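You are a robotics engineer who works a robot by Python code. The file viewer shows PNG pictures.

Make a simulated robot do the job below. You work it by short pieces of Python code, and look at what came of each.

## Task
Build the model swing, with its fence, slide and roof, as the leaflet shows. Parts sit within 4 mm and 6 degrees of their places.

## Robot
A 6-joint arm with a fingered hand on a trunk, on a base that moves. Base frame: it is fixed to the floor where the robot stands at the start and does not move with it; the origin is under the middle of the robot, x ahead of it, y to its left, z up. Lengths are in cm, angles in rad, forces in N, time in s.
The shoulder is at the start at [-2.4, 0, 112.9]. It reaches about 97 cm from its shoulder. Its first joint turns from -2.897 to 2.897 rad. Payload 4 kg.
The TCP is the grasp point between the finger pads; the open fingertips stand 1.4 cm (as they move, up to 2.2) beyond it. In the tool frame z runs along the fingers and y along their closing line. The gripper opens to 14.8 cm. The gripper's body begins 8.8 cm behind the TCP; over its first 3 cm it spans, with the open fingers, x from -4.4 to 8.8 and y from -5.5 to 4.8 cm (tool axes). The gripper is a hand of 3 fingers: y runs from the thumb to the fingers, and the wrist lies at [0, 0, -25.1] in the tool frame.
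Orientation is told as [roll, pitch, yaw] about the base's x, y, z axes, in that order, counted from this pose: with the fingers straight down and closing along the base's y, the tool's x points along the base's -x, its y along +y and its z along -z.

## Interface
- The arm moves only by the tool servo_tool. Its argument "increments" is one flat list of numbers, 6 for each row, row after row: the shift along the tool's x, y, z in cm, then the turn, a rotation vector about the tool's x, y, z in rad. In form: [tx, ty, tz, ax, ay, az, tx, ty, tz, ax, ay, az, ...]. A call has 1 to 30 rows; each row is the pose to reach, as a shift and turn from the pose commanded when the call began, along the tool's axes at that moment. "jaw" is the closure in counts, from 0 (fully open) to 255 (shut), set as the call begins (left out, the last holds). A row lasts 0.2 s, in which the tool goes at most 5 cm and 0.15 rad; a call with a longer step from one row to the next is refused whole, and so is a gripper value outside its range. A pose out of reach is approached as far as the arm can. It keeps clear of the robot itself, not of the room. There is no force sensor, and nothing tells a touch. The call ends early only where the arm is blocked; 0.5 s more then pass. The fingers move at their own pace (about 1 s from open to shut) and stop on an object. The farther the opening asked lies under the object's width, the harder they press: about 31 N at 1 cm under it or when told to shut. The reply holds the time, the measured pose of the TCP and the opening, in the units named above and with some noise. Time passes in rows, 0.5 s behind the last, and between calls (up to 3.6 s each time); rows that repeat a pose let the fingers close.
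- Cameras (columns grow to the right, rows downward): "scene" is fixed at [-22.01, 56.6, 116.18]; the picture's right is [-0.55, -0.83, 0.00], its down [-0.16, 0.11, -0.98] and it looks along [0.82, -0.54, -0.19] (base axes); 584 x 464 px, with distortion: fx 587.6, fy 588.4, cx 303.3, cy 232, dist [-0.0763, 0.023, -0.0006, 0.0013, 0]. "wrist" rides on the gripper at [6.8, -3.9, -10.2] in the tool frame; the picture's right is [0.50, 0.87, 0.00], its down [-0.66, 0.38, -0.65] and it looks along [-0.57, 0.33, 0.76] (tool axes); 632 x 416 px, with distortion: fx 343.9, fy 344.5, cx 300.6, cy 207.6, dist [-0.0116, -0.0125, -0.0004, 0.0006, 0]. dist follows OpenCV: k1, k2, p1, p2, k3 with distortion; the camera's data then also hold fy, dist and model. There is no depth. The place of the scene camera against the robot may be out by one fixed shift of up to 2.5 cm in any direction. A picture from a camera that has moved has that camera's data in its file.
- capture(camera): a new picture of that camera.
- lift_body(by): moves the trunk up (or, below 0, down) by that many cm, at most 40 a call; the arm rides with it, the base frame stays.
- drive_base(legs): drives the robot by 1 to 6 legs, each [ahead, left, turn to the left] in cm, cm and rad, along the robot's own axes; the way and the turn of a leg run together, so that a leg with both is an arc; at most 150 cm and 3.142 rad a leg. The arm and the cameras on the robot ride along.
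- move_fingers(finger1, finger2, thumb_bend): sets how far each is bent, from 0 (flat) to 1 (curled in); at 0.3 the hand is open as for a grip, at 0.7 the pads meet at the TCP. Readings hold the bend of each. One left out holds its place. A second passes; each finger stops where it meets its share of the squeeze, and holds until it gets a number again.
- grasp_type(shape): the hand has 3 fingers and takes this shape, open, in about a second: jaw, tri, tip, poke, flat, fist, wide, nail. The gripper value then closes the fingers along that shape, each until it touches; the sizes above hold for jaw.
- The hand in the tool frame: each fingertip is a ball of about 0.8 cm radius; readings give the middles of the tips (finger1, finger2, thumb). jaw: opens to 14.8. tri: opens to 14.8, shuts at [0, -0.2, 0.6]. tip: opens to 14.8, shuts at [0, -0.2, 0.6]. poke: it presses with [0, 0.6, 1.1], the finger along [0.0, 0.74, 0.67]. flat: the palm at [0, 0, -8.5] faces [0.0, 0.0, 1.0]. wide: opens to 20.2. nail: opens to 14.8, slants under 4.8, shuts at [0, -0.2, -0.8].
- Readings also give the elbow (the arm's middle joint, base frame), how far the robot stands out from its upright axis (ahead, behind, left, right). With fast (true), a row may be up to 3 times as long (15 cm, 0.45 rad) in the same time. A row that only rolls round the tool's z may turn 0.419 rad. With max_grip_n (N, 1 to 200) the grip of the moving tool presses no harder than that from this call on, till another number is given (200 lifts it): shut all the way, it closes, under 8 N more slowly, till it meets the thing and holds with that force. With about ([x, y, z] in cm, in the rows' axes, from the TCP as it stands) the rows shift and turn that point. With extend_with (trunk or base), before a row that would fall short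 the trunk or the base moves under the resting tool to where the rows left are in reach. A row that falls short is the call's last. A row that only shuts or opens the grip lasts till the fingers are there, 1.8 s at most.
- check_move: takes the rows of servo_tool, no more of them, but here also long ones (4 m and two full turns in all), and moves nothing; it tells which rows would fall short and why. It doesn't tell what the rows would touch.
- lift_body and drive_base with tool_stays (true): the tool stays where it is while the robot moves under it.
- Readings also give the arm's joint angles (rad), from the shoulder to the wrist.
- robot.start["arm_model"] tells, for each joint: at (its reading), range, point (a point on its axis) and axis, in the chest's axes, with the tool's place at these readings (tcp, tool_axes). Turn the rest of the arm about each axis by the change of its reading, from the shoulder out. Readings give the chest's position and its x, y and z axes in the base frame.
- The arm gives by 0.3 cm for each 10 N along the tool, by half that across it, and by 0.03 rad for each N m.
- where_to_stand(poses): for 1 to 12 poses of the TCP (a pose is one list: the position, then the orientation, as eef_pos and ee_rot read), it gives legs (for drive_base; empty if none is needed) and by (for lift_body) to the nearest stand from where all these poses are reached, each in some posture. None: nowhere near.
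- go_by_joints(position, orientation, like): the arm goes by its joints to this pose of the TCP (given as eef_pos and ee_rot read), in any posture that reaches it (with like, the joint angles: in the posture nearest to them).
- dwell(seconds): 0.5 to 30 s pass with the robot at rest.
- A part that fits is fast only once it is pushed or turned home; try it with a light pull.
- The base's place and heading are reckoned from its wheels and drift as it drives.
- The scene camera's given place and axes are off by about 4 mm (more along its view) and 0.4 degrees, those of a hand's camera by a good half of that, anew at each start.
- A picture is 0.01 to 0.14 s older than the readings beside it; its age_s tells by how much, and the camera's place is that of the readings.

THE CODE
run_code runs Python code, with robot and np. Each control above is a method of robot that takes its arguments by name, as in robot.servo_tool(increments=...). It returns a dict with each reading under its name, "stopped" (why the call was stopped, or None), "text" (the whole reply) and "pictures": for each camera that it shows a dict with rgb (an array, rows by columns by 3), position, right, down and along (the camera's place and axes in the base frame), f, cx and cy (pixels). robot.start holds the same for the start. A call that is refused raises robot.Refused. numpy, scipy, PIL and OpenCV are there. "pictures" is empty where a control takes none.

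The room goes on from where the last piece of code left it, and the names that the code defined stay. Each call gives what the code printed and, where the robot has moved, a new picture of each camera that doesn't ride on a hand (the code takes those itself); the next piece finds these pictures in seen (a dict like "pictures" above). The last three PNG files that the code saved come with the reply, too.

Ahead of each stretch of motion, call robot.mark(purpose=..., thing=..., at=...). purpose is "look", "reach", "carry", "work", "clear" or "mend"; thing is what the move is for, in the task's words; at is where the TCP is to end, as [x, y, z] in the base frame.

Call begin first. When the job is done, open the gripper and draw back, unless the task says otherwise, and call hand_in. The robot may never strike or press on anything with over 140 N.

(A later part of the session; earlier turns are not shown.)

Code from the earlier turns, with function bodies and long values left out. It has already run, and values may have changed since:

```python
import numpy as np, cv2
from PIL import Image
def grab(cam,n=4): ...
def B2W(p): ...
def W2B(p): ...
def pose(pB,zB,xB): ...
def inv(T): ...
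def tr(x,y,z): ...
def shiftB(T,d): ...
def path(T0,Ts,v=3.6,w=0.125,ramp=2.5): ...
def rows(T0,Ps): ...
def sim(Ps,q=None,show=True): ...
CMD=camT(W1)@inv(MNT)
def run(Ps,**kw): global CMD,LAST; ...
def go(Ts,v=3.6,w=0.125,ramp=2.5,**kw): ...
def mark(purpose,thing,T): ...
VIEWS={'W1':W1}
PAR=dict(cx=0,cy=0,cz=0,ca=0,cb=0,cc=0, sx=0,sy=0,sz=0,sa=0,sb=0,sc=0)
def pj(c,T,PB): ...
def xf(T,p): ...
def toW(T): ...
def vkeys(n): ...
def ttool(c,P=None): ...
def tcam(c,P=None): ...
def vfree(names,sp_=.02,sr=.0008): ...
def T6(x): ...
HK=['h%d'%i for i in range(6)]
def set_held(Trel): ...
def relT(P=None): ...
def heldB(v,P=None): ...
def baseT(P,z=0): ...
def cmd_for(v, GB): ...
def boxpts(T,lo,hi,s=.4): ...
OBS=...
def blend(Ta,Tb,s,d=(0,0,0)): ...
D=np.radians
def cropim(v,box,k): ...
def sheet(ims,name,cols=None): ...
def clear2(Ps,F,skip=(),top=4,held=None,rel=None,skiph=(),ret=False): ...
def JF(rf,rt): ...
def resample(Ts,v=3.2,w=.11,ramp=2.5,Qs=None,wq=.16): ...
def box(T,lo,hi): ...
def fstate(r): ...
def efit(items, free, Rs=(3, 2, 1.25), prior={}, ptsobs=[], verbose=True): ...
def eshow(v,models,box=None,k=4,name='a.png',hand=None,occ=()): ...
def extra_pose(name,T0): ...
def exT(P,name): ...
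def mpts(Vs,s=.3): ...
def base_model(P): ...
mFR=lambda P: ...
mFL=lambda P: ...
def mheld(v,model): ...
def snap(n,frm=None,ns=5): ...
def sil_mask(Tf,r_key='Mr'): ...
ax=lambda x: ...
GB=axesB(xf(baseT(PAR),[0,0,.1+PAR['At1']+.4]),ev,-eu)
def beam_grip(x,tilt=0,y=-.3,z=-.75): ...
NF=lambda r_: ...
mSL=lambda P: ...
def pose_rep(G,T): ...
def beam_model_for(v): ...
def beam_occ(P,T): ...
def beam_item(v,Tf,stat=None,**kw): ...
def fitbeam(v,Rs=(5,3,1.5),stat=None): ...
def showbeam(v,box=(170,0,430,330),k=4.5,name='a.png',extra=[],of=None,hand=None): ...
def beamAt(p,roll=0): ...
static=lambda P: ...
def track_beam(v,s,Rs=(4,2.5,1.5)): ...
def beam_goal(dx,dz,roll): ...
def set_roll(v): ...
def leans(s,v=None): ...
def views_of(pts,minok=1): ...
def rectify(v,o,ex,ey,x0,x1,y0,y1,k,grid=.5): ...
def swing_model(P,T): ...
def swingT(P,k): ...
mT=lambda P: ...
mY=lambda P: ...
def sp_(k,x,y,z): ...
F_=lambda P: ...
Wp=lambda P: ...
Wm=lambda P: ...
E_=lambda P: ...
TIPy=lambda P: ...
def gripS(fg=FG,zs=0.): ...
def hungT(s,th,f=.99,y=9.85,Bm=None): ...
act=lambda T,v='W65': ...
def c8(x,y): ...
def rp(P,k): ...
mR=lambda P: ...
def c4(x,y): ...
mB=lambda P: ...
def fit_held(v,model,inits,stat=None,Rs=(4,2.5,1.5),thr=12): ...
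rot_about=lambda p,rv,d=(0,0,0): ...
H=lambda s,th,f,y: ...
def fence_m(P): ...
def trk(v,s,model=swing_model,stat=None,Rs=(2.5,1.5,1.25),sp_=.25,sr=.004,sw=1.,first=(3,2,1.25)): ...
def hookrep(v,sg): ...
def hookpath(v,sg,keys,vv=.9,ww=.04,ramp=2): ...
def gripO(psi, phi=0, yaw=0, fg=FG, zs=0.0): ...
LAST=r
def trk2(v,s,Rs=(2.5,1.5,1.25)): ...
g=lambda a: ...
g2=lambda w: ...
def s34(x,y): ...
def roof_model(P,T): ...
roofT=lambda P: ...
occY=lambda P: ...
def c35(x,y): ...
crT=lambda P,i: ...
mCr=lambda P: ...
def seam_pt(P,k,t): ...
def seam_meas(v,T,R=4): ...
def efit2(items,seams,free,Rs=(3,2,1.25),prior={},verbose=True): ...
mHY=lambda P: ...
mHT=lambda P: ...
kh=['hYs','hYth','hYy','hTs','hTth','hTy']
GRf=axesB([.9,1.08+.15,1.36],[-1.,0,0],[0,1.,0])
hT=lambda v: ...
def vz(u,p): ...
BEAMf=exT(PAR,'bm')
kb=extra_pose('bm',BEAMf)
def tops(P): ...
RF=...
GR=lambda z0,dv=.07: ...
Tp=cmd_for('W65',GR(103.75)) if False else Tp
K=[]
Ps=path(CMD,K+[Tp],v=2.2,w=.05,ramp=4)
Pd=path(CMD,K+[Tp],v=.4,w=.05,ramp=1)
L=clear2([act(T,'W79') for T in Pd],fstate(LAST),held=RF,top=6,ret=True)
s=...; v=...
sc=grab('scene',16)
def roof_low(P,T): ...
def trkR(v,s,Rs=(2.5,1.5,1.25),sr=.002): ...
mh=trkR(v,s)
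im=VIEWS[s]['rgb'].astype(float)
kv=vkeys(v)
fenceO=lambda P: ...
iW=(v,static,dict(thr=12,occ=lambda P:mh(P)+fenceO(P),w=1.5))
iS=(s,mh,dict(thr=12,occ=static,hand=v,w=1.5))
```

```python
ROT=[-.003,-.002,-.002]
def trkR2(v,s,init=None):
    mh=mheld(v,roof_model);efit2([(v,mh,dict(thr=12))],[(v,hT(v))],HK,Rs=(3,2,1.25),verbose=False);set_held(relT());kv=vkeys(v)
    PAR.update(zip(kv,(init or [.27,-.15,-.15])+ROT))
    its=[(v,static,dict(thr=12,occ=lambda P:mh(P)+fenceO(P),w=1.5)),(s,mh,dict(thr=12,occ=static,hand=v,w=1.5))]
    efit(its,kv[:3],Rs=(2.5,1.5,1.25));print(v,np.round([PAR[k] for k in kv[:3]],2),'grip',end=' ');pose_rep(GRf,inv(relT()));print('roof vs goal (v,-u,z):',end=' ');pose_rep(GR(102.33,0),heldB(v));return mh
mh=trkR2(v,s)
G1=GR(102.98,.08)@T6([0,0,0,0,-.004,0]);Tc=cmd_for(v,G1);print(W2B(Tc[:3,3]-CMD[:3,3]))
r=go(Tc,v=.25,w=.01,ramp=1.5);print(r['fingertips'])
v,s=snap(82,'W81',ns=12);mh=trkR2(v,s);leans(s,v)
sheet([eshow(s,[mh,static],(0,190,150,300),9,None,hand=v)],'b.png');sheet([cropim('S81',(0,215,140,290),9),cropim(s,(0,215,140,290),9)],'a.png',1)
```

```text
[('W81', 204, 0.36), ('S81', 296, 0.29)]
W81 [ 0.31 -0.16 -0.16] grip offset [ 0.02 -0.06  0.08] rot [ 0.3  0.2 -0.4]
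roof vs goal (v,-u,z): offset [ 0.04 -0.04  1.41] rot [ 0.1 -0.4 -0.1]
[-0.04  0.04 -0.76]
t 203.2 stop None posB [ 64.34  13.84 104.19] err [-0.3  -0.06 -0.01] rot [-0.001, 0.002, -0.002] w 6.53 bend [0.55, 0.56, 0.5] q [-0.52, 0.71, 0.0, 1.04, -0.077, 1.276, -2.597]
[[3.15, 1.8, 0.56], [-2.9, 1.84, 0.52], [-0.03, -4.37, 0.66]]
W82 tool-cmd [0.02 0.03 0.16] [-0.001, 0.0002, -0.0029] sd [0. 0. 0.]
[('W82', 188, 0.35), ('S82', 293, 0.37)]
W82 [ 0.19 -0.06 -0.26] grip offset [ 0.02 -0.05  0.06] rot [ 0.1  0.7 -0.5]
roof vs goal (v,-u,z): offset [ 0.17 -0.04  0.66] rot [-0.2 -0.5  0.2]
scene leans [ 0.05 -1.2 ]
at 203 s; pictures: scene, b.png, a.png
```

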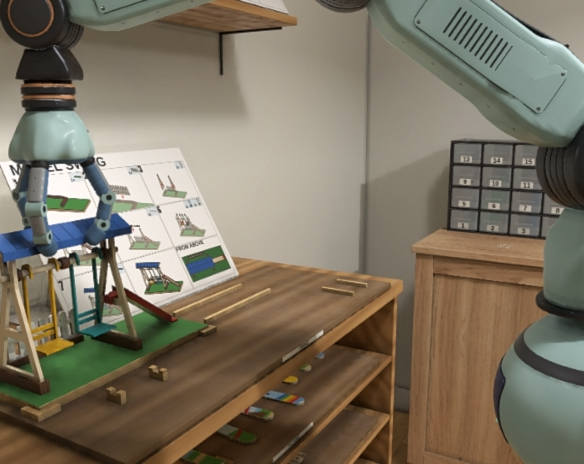

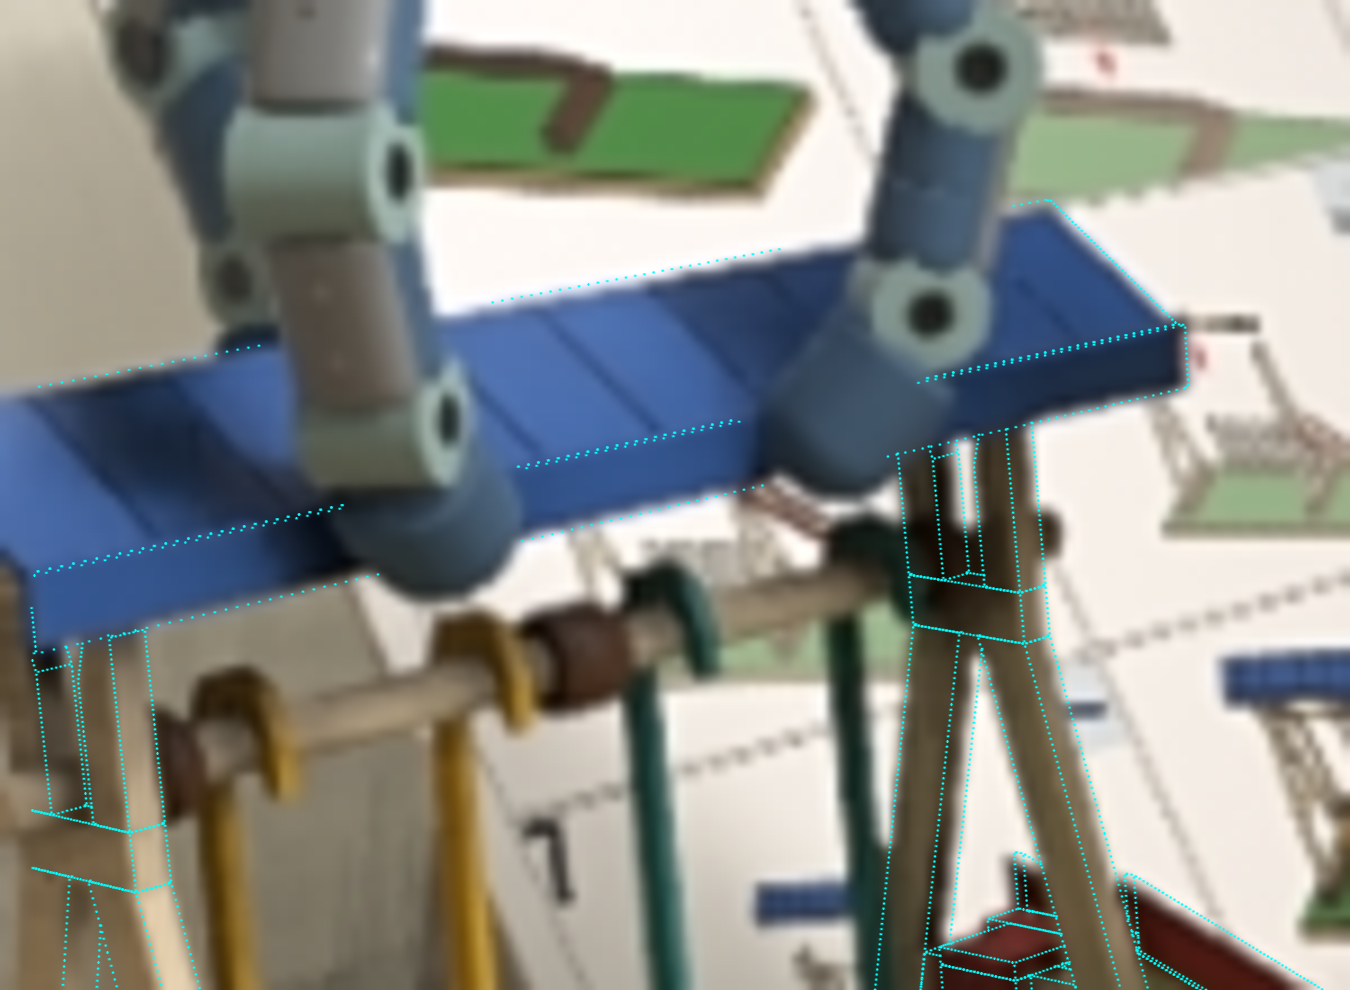

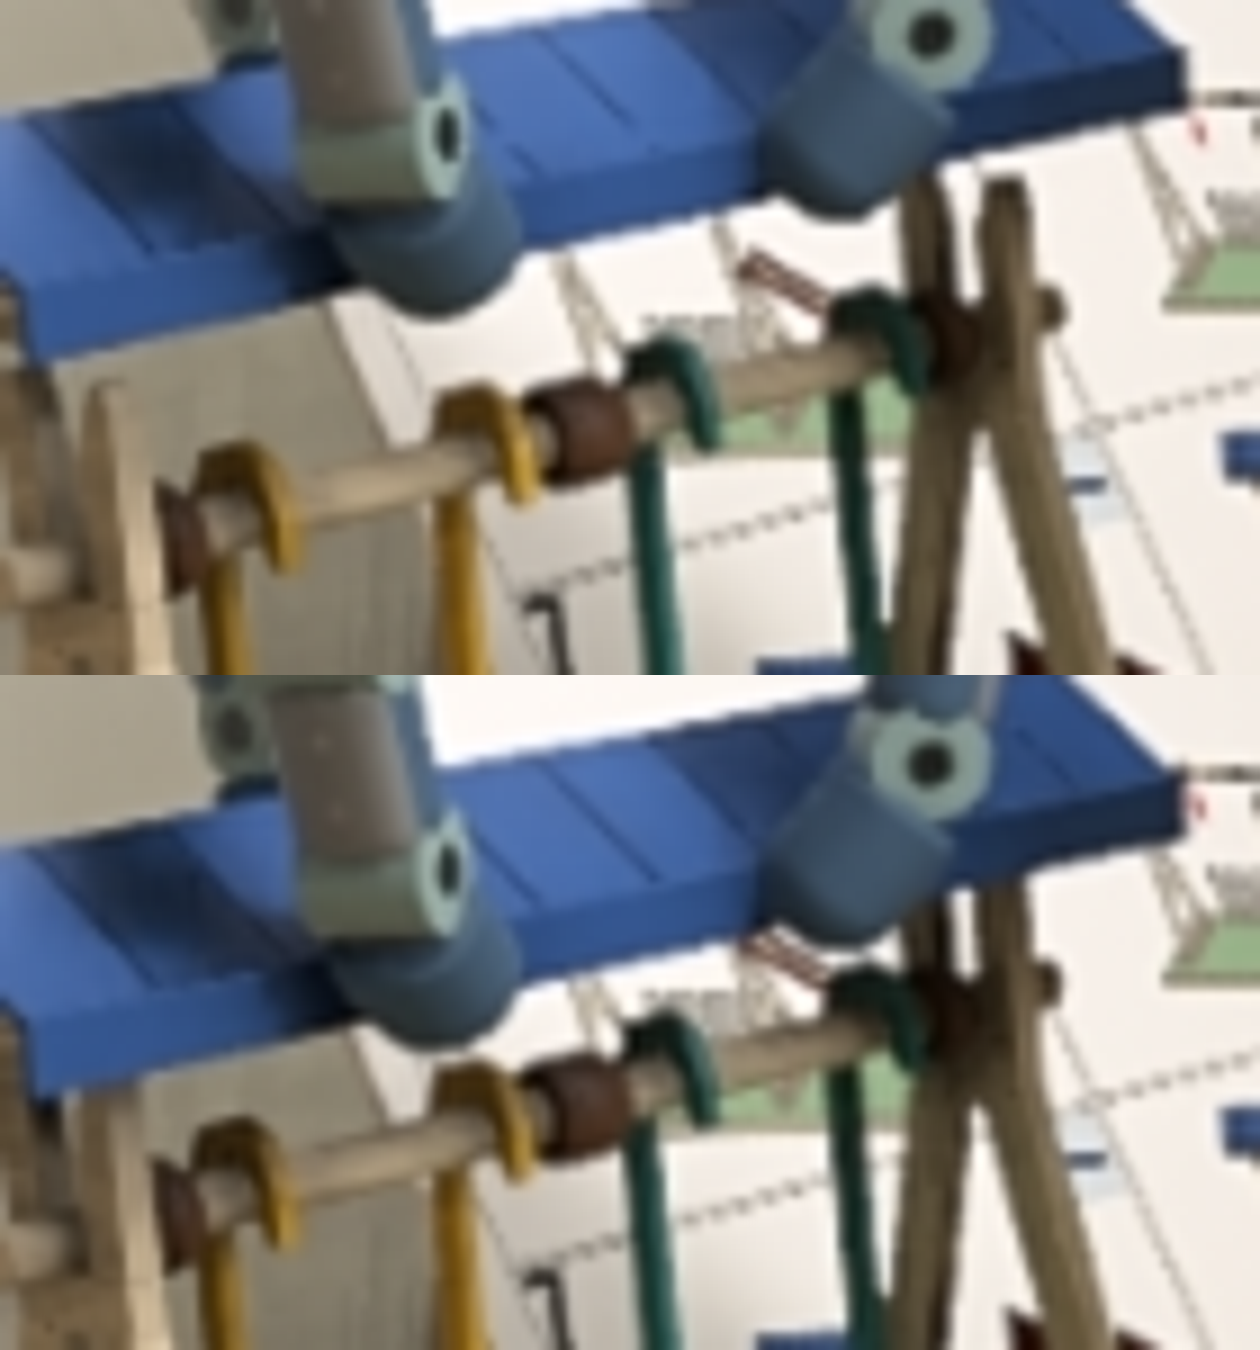

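```python
Hc=heldB(v);Dm=inv(GR(102.33,0))@Hc
dB=GB[:3,:3]@(np.array([.05,0.,.05])-Dm[:3,3]);print(dB)
r=go([shiftB(CMD,dB*[.6,.6,.35]),shiftB(CMD,dB)],v=.18,w=.01,ramp=1.5);print(r['fingertips'])
v,s=snap(83,'W82',ns=12);mh=trkR2(v,s);leans(s,v)
sheet([eshow(s,[mh,static],(0,190,150,300),9,None,hand=v)],'b.png');sheet([cropim('S82',(0,215,140,290),9),cropim(s,(0,215,140,290),9)],'a.png',1)
```

```text
[-0.05 -0.12 -0.61]
t 204.7 stop None posB [ 64.26  13.83 103.58] err [-0.32  0.05 -0.01] rot [0.0, 0.002, -0.002] w 6.53 bend [0.55, 0.56, 0.5] q [-0.517, 0.707, 0.0, 1.063, -0.077, 1.253, -2.599]
[[3.15, 1.8, 0.56], [-2.9, 1.84, 0.52], [-0.03, -4.37, 0.66]]
W83 tool-cmd [ 0.13  0.14 -0.02] [0.001, -0.0003, -0.0002] sd [0. 0. 0.]
[('W83', 158, 0.28), ('S83', 303, 0.34)]
W83 [ 0.17 -0.08 -0.09] grip offset [ 0.02 -0.05  0.06] rot [ 0.1  0.7 -0.6]
roof vs goal (v,-u,z): offset [-0.04  0.09  0.07] rot [-0.3 -0.6  0. ]
scene leans [ 0.48 -0.83]
at 205 s; pictures: scene, b.png, a.png
```

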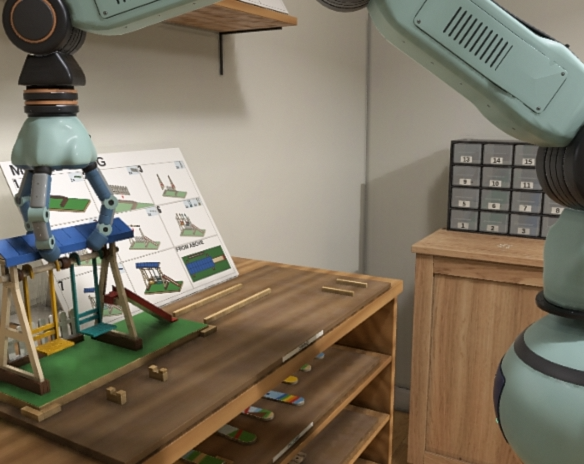

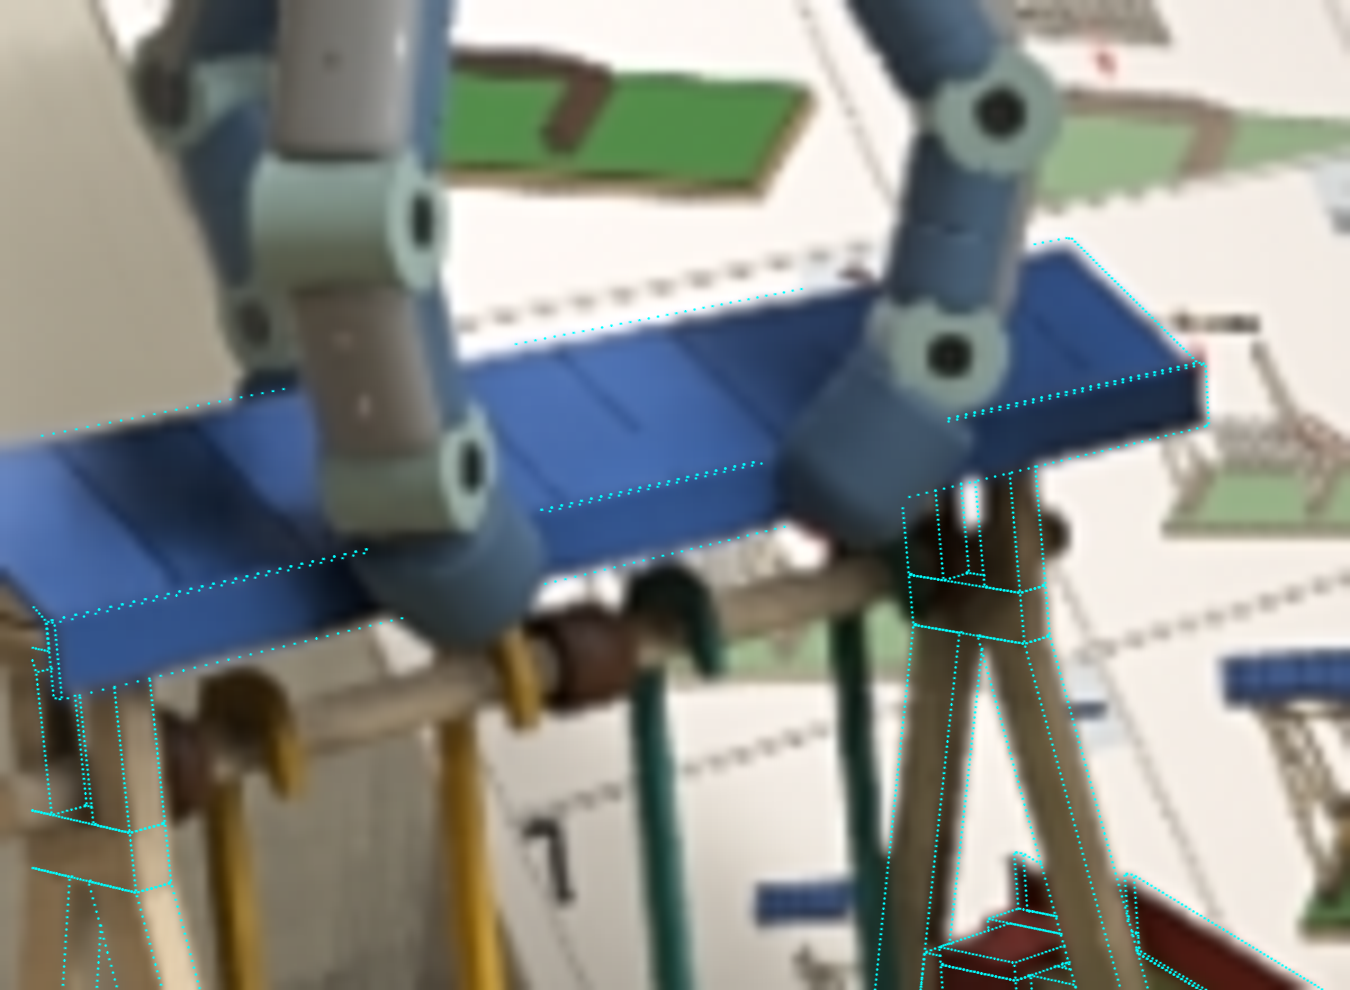

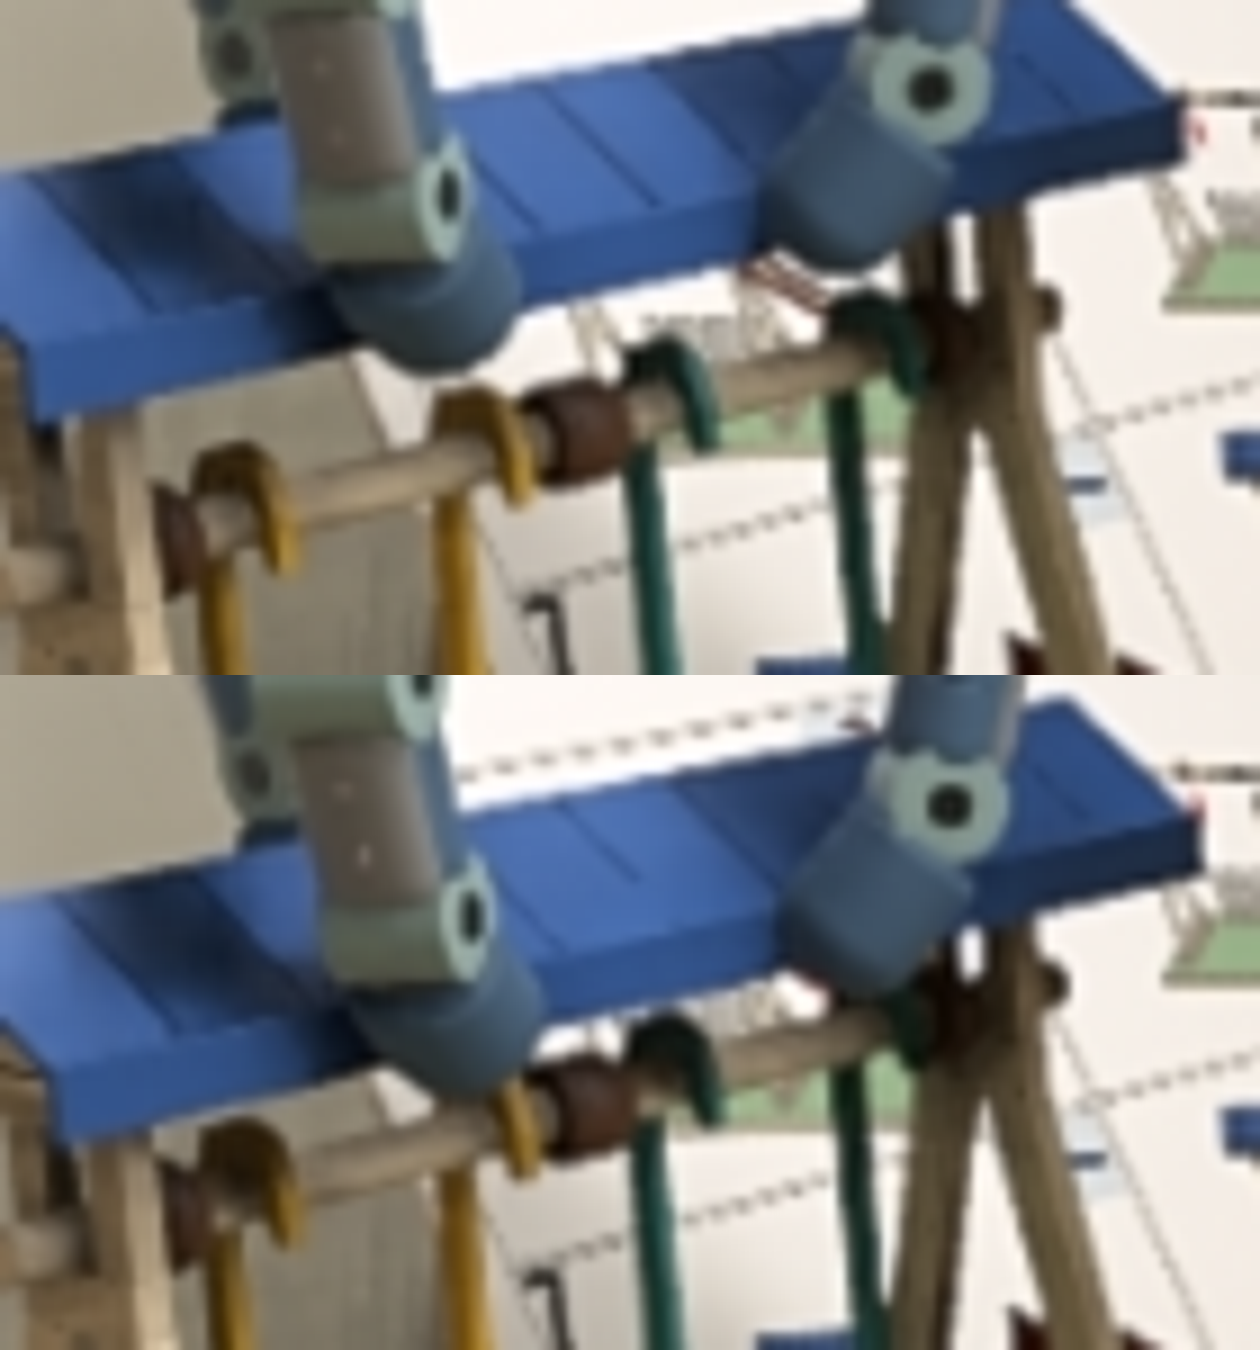

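```python
mark('work','roof',shiftB(toW(GR(102.33,0)@inv(relT())),[0,0,0]))
r=go(shiftB(CMD,[.07,.04,-.26]),v=.13,w=.01,ramp=1.);print(r['fingertips'])
v,s=snap(84,'W83',ns=12);mh=trkR2(v,s);leans(s,v)
sheet([cropim('S83',(0,215,140,290),9),cropim(s,(0,215,140,290),9)],'a.png',1)
```

```text
t 205.6 stop None posB [ 64.31  13.94 103.37] err [-0.35  0.12  0.04] rot [0.0, 0.001, -0.003] w 6.54 bend [0.55, 0.56, 0.5] q [-0.518, 0.712, 0.0, 1.058, -0.079, 1.253, -2.597]
[[3.15, 1.8, 0.56], [-2.9, 1.84, 0.52], [-0.03, -4.37, 0.66]]
W84 tool-cmd [ 0.06  0.21 -0.03] [0.0016, 0.0016, 0.0006] sd [0. 0. 0.]
[('W84', 159, 0.41), ('S84', 302, 0.33)]
W84 [ 0.13 -0.08 -0.18] grip offset [ 0.04 -0.04  0.13] rot [ 0.4  0.1 -0.6]
roof vs goal (v,-u,z): offset [ 0.1   0.09 -0.03] rot [-0.1  0.1 -0.1]
scene leans [-0.04 -1.25]
at 206 s; pictures: scene, a.png
```

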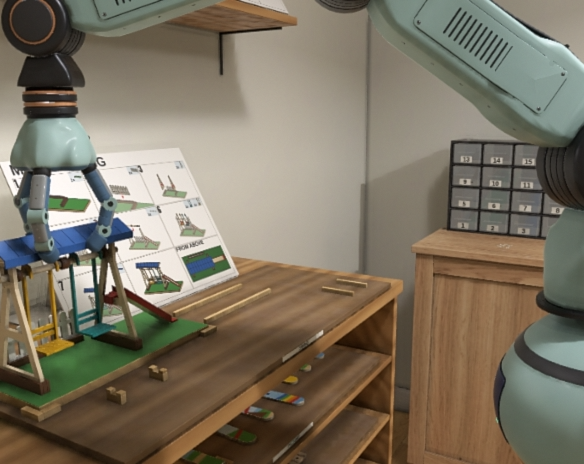

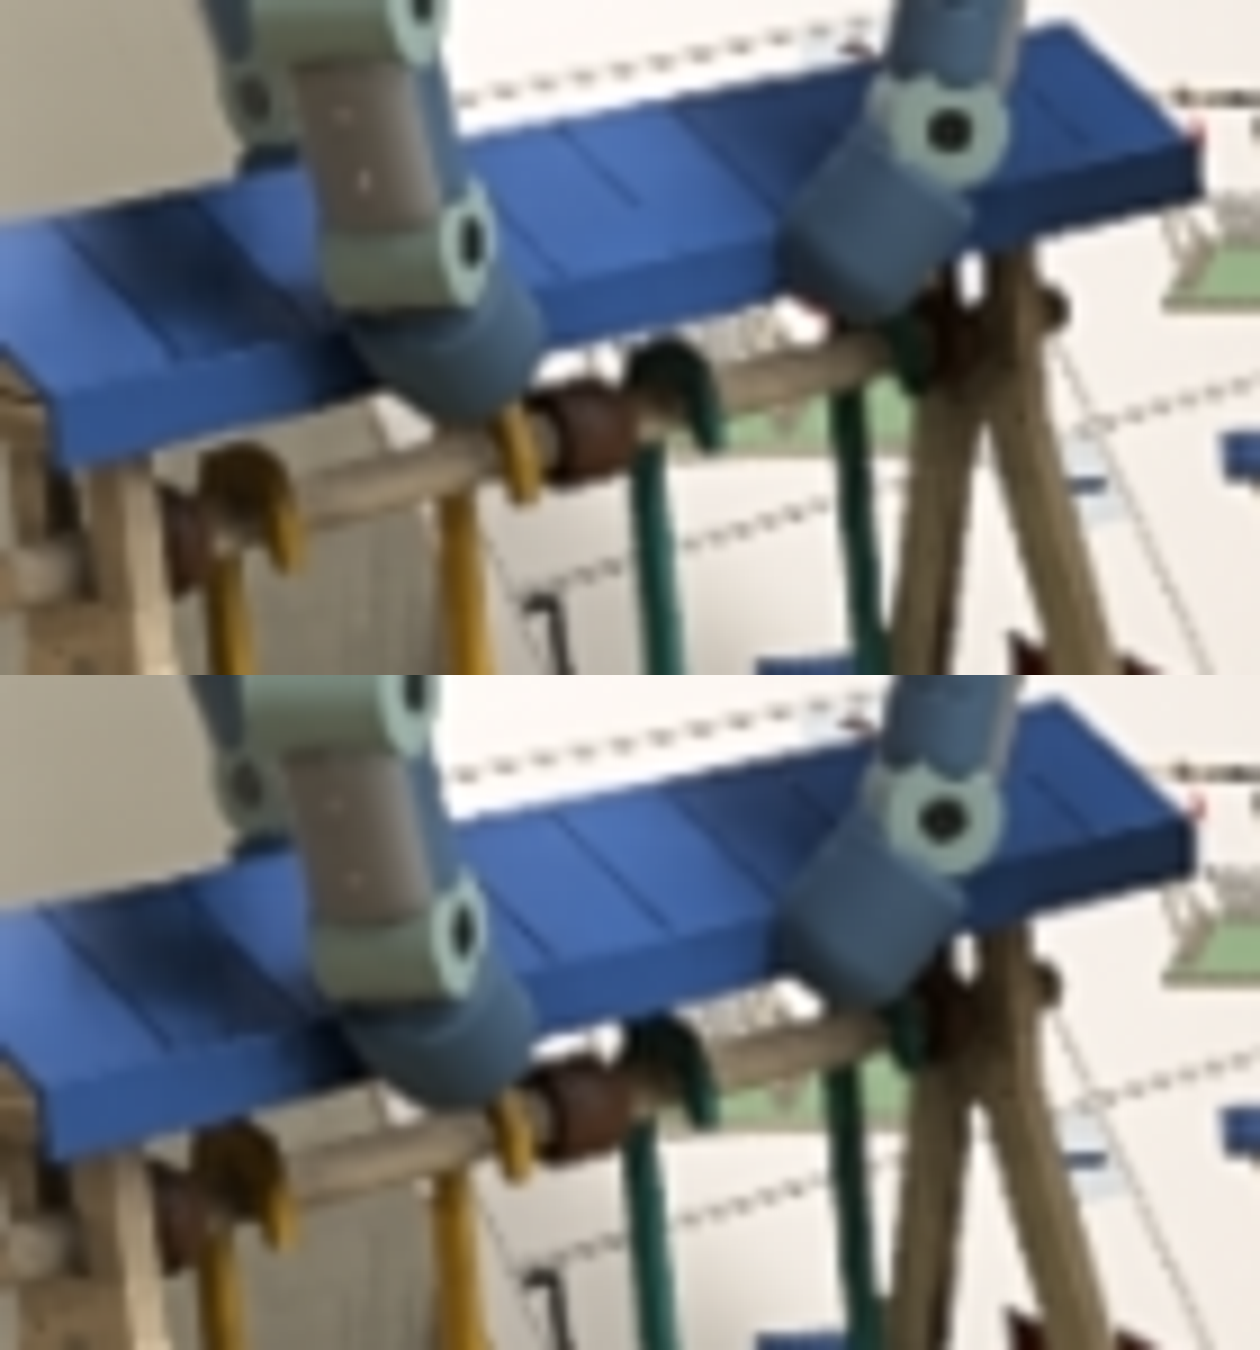

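```python
keep=dict(PAR)
for w,s_ in(('W76','S76'),('W75','S75'),('W66','S66')):
    fr,pr=vfree([w],.25,.003);pr.update(FRu=(0,.1),FLu=(0,.1))
    efit([(w,static,dict(thr=14,occ=mB)),(s_,lambda P:mFR(P)+mFL(P),dict(thr=14,occ=lambda P:base_model(P)+mSL(P)+mB(P),hand=w))],fr+['FRa','FLa','FRu','FLu'],Rs=(3,2,1.25),prior=pr)
    print(w,np.degrees([PAR['FLa'],PAR['FRa']]).round(2),round(PAR['FLu'],2),round(PAR['FRu'],2),tops(PAR).round(2).tolist(),end=' ');PAR.update(keep);leans(s_,w)
ROOFf=heldB(v);OBS['roof']=mpts(roof_model(PAR,ROOFf),.25)
U1=shiftB(CMD,[0,0,2.2]);U2=shiftB(CMD,[-1.5,-.2,4.6])
Tend=pose([47.,6.,106.],[.72,-.28,-.63],[-.25,-1,0])
U3=blend(CMD,Tend,.45);U3[:3,3]=B2W(np.array([53.5,10.,108.6]))
Pd=[CMD]+path(CMD,[U1,U2,U3,Tend],v=.3,w=.02,ramp=1);Qd=sim(Pd,show=False)
Ps,idx=resample(Pd,v=2.2,w=.09,ramp=3,Qs=Qd,wq=.19);Q=sim(Ps)
print(clear2([act(T,v) for T in Pd],JF(8.2,8.2),top=5,ret=True));print(clear2([act(CMD,v)],JF(6,6),top=3,ret=True))
c0=VIEWS[v];Tc_=Tend@inv(ttool(c0))@tcam(c0)
print(pj(c0,Tc_,np.array([[65.8,22,104],[65.8,3,104],[63.5,16,90.7],[63.5,9.3,90.7],[61,20,88],[61,5,88],[65.7,-5,87.3],[71,12,92]])).round(0).tolist())
print(robot.check_move(increments=rows(CMD,Ps))['text'][:60])
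```

```text
[('W76', 1580, 0.34), ('S76', 419, 0.18)]
W76 [-0.04 -0.42] 0.06 -0.25 [[7.53, -0.06, 2.48], [-7.41, 0.25, 2.42]] scene leans [-0.26 -1.39]
[('W75', 1067, 0.24), ('S75', 529, 0.16)]
W75 [-0.26 -1.3 ] 0.0 0.02 [[7.59, -0.0, 2.48], [-7.18, -0.02, 2.41]] scene leans [-0.26 -1.38]
[('W66', 2067, 0.21), ('S66', 629, 0.14)]
W66 [-0.25 -1.16] 0.02 0.05 [[7.58, -0.02, 2.48], [-7.22, -0.05, 2.41]] scene leans [-0.34 -1.53]
n 17 maxerr 0.00 maxstep [0.04 0.1  0.18 0.14 0.13 0.18] end [-0.98  0.19  2.27 -1.37  0.99 -0.84] min|q6| 0.82 margin 0.30
[('hand-roof', (1.58, 0, [7.0, 4.1, -0.1])), ('hand-shelf', (3.04, 13, [0.0, 0.0, -25.1])), ('hand-frameR', (3.33, 0, [7.1, 4.1, 0.6])), ('hand-frameL', (3.41, 0, [-7.0, 4.1, -0.1])), ('hand-teal', (4.05, 0, [7.1, 4.1, 0.6]))]
[('hand-roof', (0.61, 0, [5.3, 3.0, -0.1])), ('hand-frameL', (2.47, 0, [-5.2, 3.0, 0.6])), ('hand-teal', (3.11, 0, [5.2, 3.0, 0.6]))]
[[106.0, 248.0], [143.0, 17.0], [253.0, 193.0], [273.0, 134.0], [274.0, 233.0], [322.0, 105.0], [329.0, -12.0], [213.0, 130.0]]
would fall short: row 16, 17 (row 16: the arm would meet the
at 206 s; pictures: scene
```

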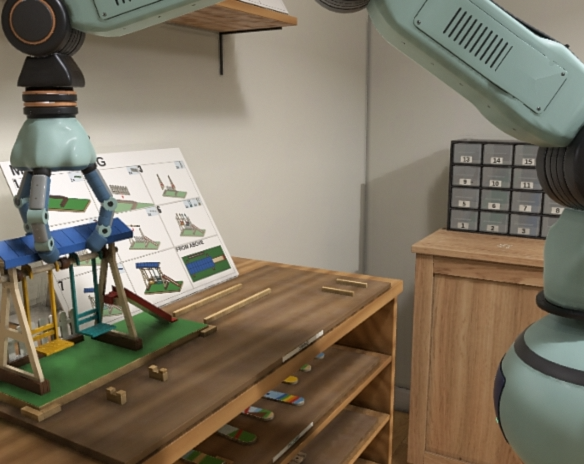

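```python
for p,z in[([50,5,106.5],[.64,-.15,-.75]),([50,3,106],[.68,-.1,-.72]),([50,5,107],[.6,-.2,-.77])]:
    Tend=pose(p,z,[-.15,-1,0]);U3=blend(CMD,Tend,.5);U3[:3,3]=B2W(np.array([55.,10.,108.6]))
    Pd=[CMD]+path(CMD,[U1,U2,U3,Tend],v=.3,w=.02,ramp=1);Qd=sim(Pd,show=False)
    Ps,idx=resample(Pd,v=2.2,w=.09,ramp=3,Qs=Qd,wq=.19);Q=sim(Ps)
    print(clear2([act(T,v) for T in Pd],JF(8.2,8.2),top=2,ret=True),clear2([Tend],JF(8.2,8.2),top=1,ret=True))
    Tc_=Tend@inv(ttool(c0))@tcam(c0)
    print(pj(c0,Tc_,np.array([[65.8,22,104],[65.8,3,104],[63.5,16,90.7],[63.5,9.3,90.7],[61,20,88],[61,5,88],[65.7,-5,87.3],[71,12,92]])).round(0).tolist())
    print(robot.check_move(increments=rows(CMD,Ps))['text'][:120])
```

```text
n 15 maxerr 0.00 maxstep [0.03 0.1  0.18 0.16 0.14 0.18] end [-0.81  0.1   2.23 -1.26  0.72 -1.19] min|q6| 0.71 margin 0.33
[('hand-roof', (1.58, 0, [7.0, 4.1, -0.1])), ('hand-shelf', (3.05, 13, [0.0, 0.0, -25.1]))] [('hand-roof', (9.46, 0, [-0.0, -8.2, 0.6]))]
[[97.0, 243.0], [134.0, -4.0], [246.0, 175.0], [269.0, 116.0], [266.0, 213.0], [323.0, 86.0], [335.0, -50.0], [200.0, 104.0]]
every row is in reach
fingertips at the last pose, as now bent (base frame): [[41.5, 24.4, 105.0], [39.7, 30.2, 104.8], 
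n 16 maxerr 0.00 maxstep [0.03 0.1  0.18 0.17 0.14 0.18] end [-0.76  0.06  2.33 -1.46  0.65 -1.03] min|q6| 0.62 margin 0.23
[('hand-roof', (1.58, 0, [7.0, 4.1, -0.1])), ('hand-shelf', (3.05, 13, [0.0, 0.0, -25.1]))] [('hand-roof', (9.49, 0, [-0.0, -8.2, 0.6]))]
[[102.0, 246.0], [136.0, 22.0], [249.0, 183.0], [272.0, 128.0], [268.0, 220.0], [326.0, 101.0], [342.0, -35.0], [207.0, 113.0]]
every row is in reach
fingertips at the last pose, as now bent (base frame): [[42.6, 22.8, 104.4], [40.6, 28.4, 104.4], 
n 14 maxerr 0.00 maxstep [0.04 0.11 0.19 0.16 0.13 0.19] end [-0.81  0.12  2.17 -1.14  0.79 -1.31] min|q6| 0.78 margin 0.39
[('hand-roof', (1.58, 0, [7.0, 4.1, -0.1])), ('hand-shelf', (3.05, 13, [0.0, 0.0, -25.1]))] [('hand-roof', (9.56, 0, [-0.0, -8.2, 0.6]))]
[[89.0, 255.0], [128.0, 7.0], [238.0, 183.0], [259.0, 123.0], [258.0, 221.0], [311.0, 94.0], [319.0, -37.0], [189.0, 114.0]]
every row is in reach
fingertips at the last pose, as now bent (base frame): [[41.4, 24.4, 105.7], [39.8, 30.1, 105.2],
at 206 s; pictures: scene
```

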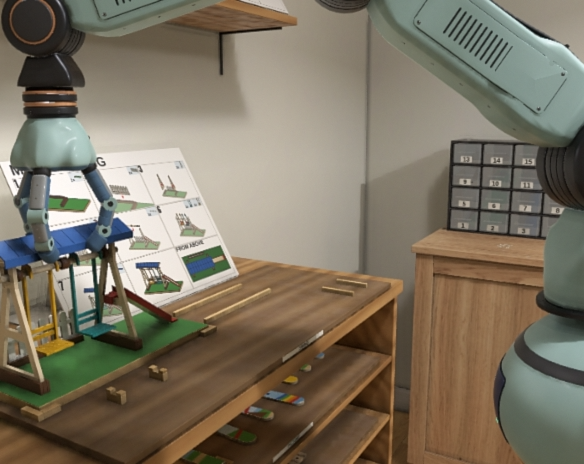

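```python
for p,z in[([48,3,106.5],[.6,-.15,-.78]),([50,3,106],[.66,-.12,-.74])]:
    Tend=pose(p,z,[-.15,-1,0]);U3=blend(CMD,Tend,.5);U3[:3,3]=B2W(np.array([54.5,9.5,108.6]))
    Pd=[CMD]+path(CMD,[U1,U2,U3,Tend],v=.3,w=.02,ramp=1);Qd=sim(Pd,show=False)
    Ps,idx=resample(Pd,v=2.2,w=.09,ramp=3,Qs=Qd,wq=.19);Q=sim(Ps)
    ck=robot.check_move(increments=rows(CMD,Ps))['text'];L=clear2([act(T,v) for T in Pd],JF(8.2,8.2),top=2,ret=True);print(ck[:40],L)
    if ck.startswith('every') and L[0][1][0]>1:break
else: raise SystemExit
mark('clear','roof',Tend)
r=run([CMD.copy()],jaw=0,max_grip_n=200);print(r['fingertips'])
if min(f[0] for f in fstate(r))>6.5:
    r=run(Ps)
v,s=snap(85,ns=12)
sheet([cropim(v,(0,0,632,416),2.2)],'a.png');sheet([cropim(s,(0,200,230,430),5.5)],'b.png')
```

```text
n 15 maxerr 0.00 maxstep [0.03 0.1  0.18 0.16 0.13 0.18] end [-0.79  0.04  2.29 -1.19  0.7  -1.27] min|q6| 0.70 margin 0.28
every row is in reach
fingertips at the  [('hand-roof', (1.58, 0, [7.0, 4.1, -0.1])), ('hand-shelf', (3.05, 13, [0.0, 0.0, -25.1]))]
t 207.2 stop None posB [ 64.45  14.03 103.35] err [-0.21  0.21  0.02] rot [0.001, -0.001, -0.001] w 14.71 bend [0.3, 0.3, 0.3] q [-0.518, 0.712, 0.0, 1.061, -0.077, 1.251, -2.597]
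[[7.15, 4.08, 0.6], [-7.16, 4.05, 0.56], [0.05, -8.23, 0.63]]
t 210.5 stop None posB [ 47.7    3.06 106.52] err [-0.3   0.06  0.02] rot [0.001, -0.001, -0.001] w 14.65 bend [0.3, 0.3, 0.31] q [-0.794, 0.031, 0.0, 2.297, -1.187, 0.707, -1.264]
W85 tool-cmd [ 0.05  0.03 -0.02] [0.0001, -0.0014, -0.0] sd [0. 0. 0.]
at 211 s; pictures: scene, a.png, b.png
```

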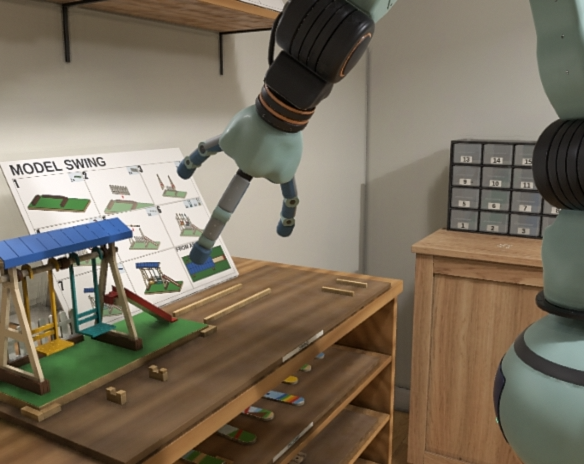

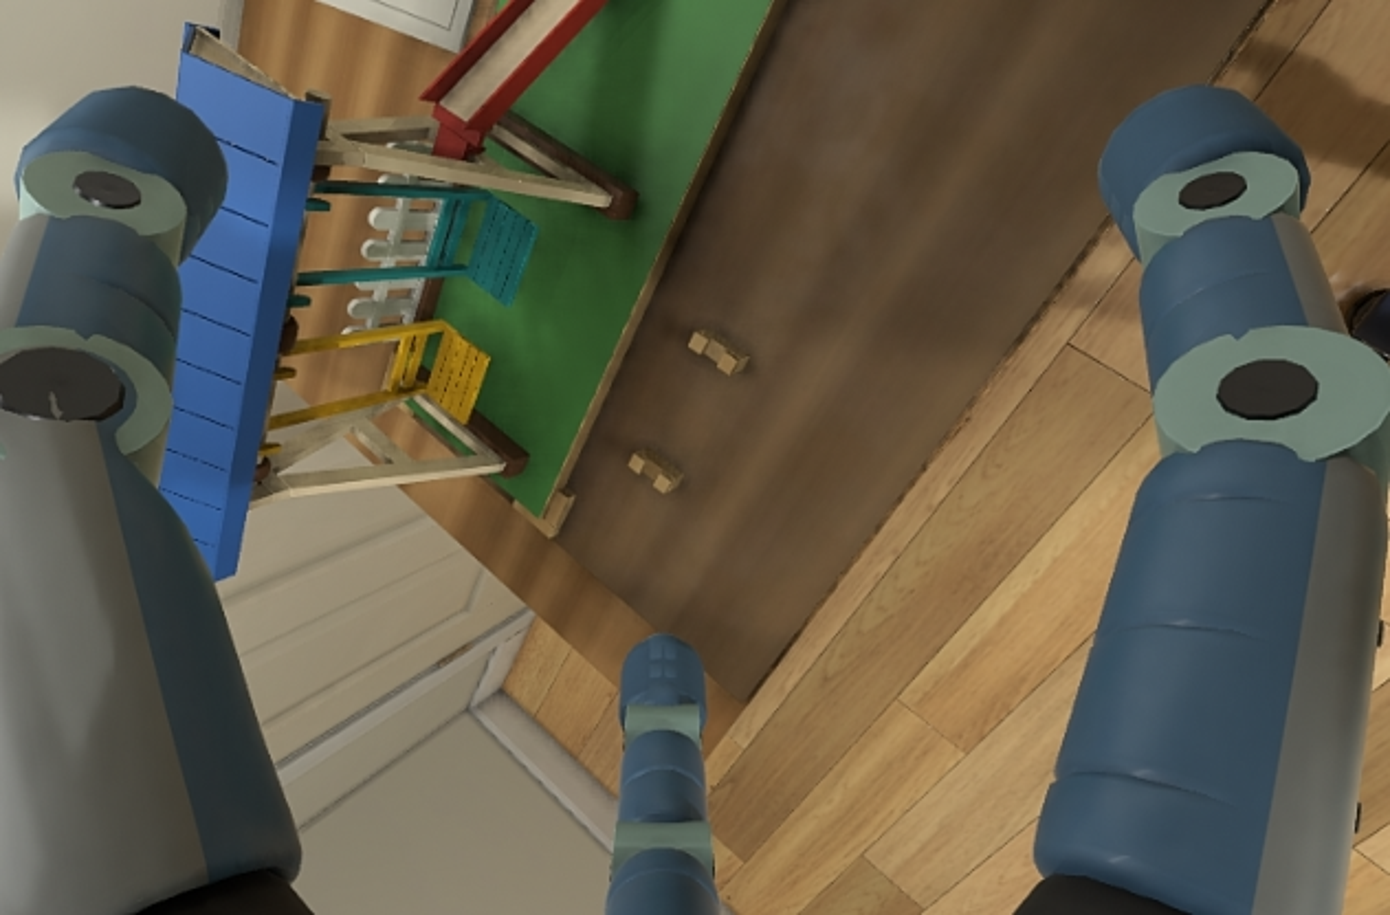

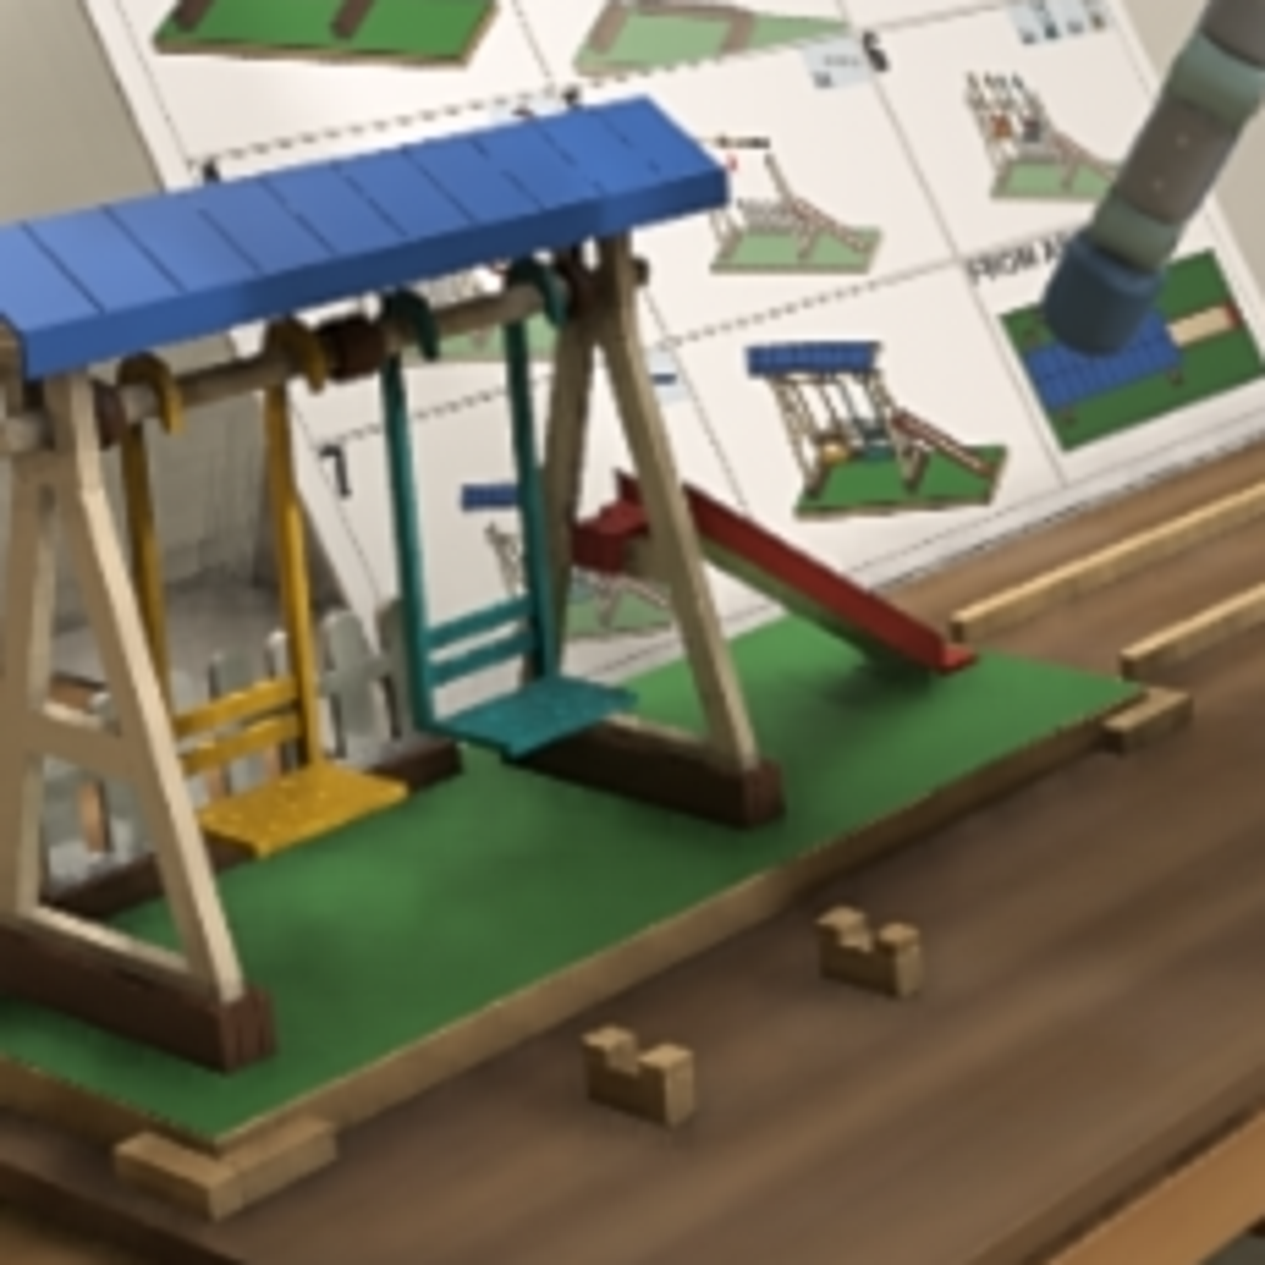

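```python
ko=extra_pose('rf',ROOFf);rT=lambda P:exT(P,'rf');mRf=lambda P:roof_model(P,rT(P))
PAR.update(FLa=0.,FRa=D(-1.1));PAR['bm_0']=.05
fr,pr=vfree([v],.25,.003)
allm=lambda P:static(P)+mRf(P)+mHY(P)+mHT(P)+mB(P)
efit([(v,static,dict(thr=14,occ=lambda P:mRf(P)+mHY(P)+mHT(P)+fenceO(P))),(v,mCr,dict(thr=14,w=.5))],fr,Rs=(3,2,1.25),prior=pr)
its=[]
for w,o in((v,{}),(s,dict(hand=v))):
    its+=[(w,static,dict(thr=14,occ=lambda P:mRf(P)+mHY(P)+mHT(P)+mB(P)+fenceO(P),**o)),(w,mRf,dict(thr=12,**o)),
          (w,mHY,dict(thr=12,occ=lambda P:static(P)+mRf(P)+mHT(P)+mB(P),**o)),(w,mHT,dict(thr=12,occ=lambda P:static(P)+mRf(P)+mHY(P)+mB(P),**o)),
          beam_item(w,lambda P:exT(P,'bm'),lambda P:static(P)+mRf(P)+mHY(P)+mHT(P),**o)]
pr.update({k:(0,.1 if i%6<3 else .01) for i,k in enumerate(ko+kb)});pr.update(FRu=(0,.05),FLu=(0,.05))
efit2(its,[(v,rT)],fr+ko+kb+kh+['FRa','FLa','FRu','FLu'],Rs=(2,1.5,1.25),prior=pr)
print('view',np.round([PAR[k] for k in fr],3).tolist())
print('roof',end=' ');pose_rep(GR(102.3,0),rT(PAR));print('beam',end=' ');pose_rep(GB,exT(PAR,'bm'))
print('leans',np.degrees([PAR['FLa'],PAR['FRa']]).round(2),'tops',tops(PAR).round(2).tolist())
for k,sg in(('Y',1),('T',-1)):
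    T=hungT(PAR['h%ss'%k],PAR['h%sth'%k],.99,PAR['h%sy'%k],exT(PAR,'bm'));G=hungT(3.36*sg,0,.99,9.79,GB)
    print(k,round(PAR['h%ss'%k],2),round(PAR['h%sth'%k],2),'hook',xf(inv(G)@T,np.array([[.99,9.79,0]]))[0]-[.99,9.79,0],'seat',xf(inv(G)@T,np.array([[2,0,0]]))[0]-[2,0,0])
sheet([eshow(v,[allm],(60,0,330,280),3.6,None),eshow(s,[allm],(0,205,190,400),5,None,hand=v)],'a.png')
```

```text
[('W85', 1417, 0.17), ('W85', 116, 0.24)]
[('W85', 1426, 0.17), ('W85', 513, 0.57), ('W85', 368, 0.2), ('W85', 424, 0.18), ('W85', 167, 0.16), ('S85', 1362, 0.36), ('S85', 455, 0.2), ('S85', 298, 0.26), ('S85', 318, 0.25), ('S85', 182, 0.22)] seams [(50, 0.13)]
view [0.261, -0.071, -0.177, -0.005, -0.003, -0.0]
roof offset [ 0.07  0.05 -0.06] rot [ 1.5 -0.2 -0.1]
beam offset [0.06 0.   0.03] rot [-0.2 -0.2  0. ]
leans [-0.05 -1.17] tops [[7.53, 0.03, 2.48], [-7.22, 0.01, 2.41]]
Y 3.26 -0.56 hook [ 0.01  0.05 -0.04] seat [-0.09  0.04 -0.01]
T -3.6 0.4 hook [-0.    0.02 -0.19] seat [ 0.07  0.02 -0.16]
at 211 s; pictures: a.png
```

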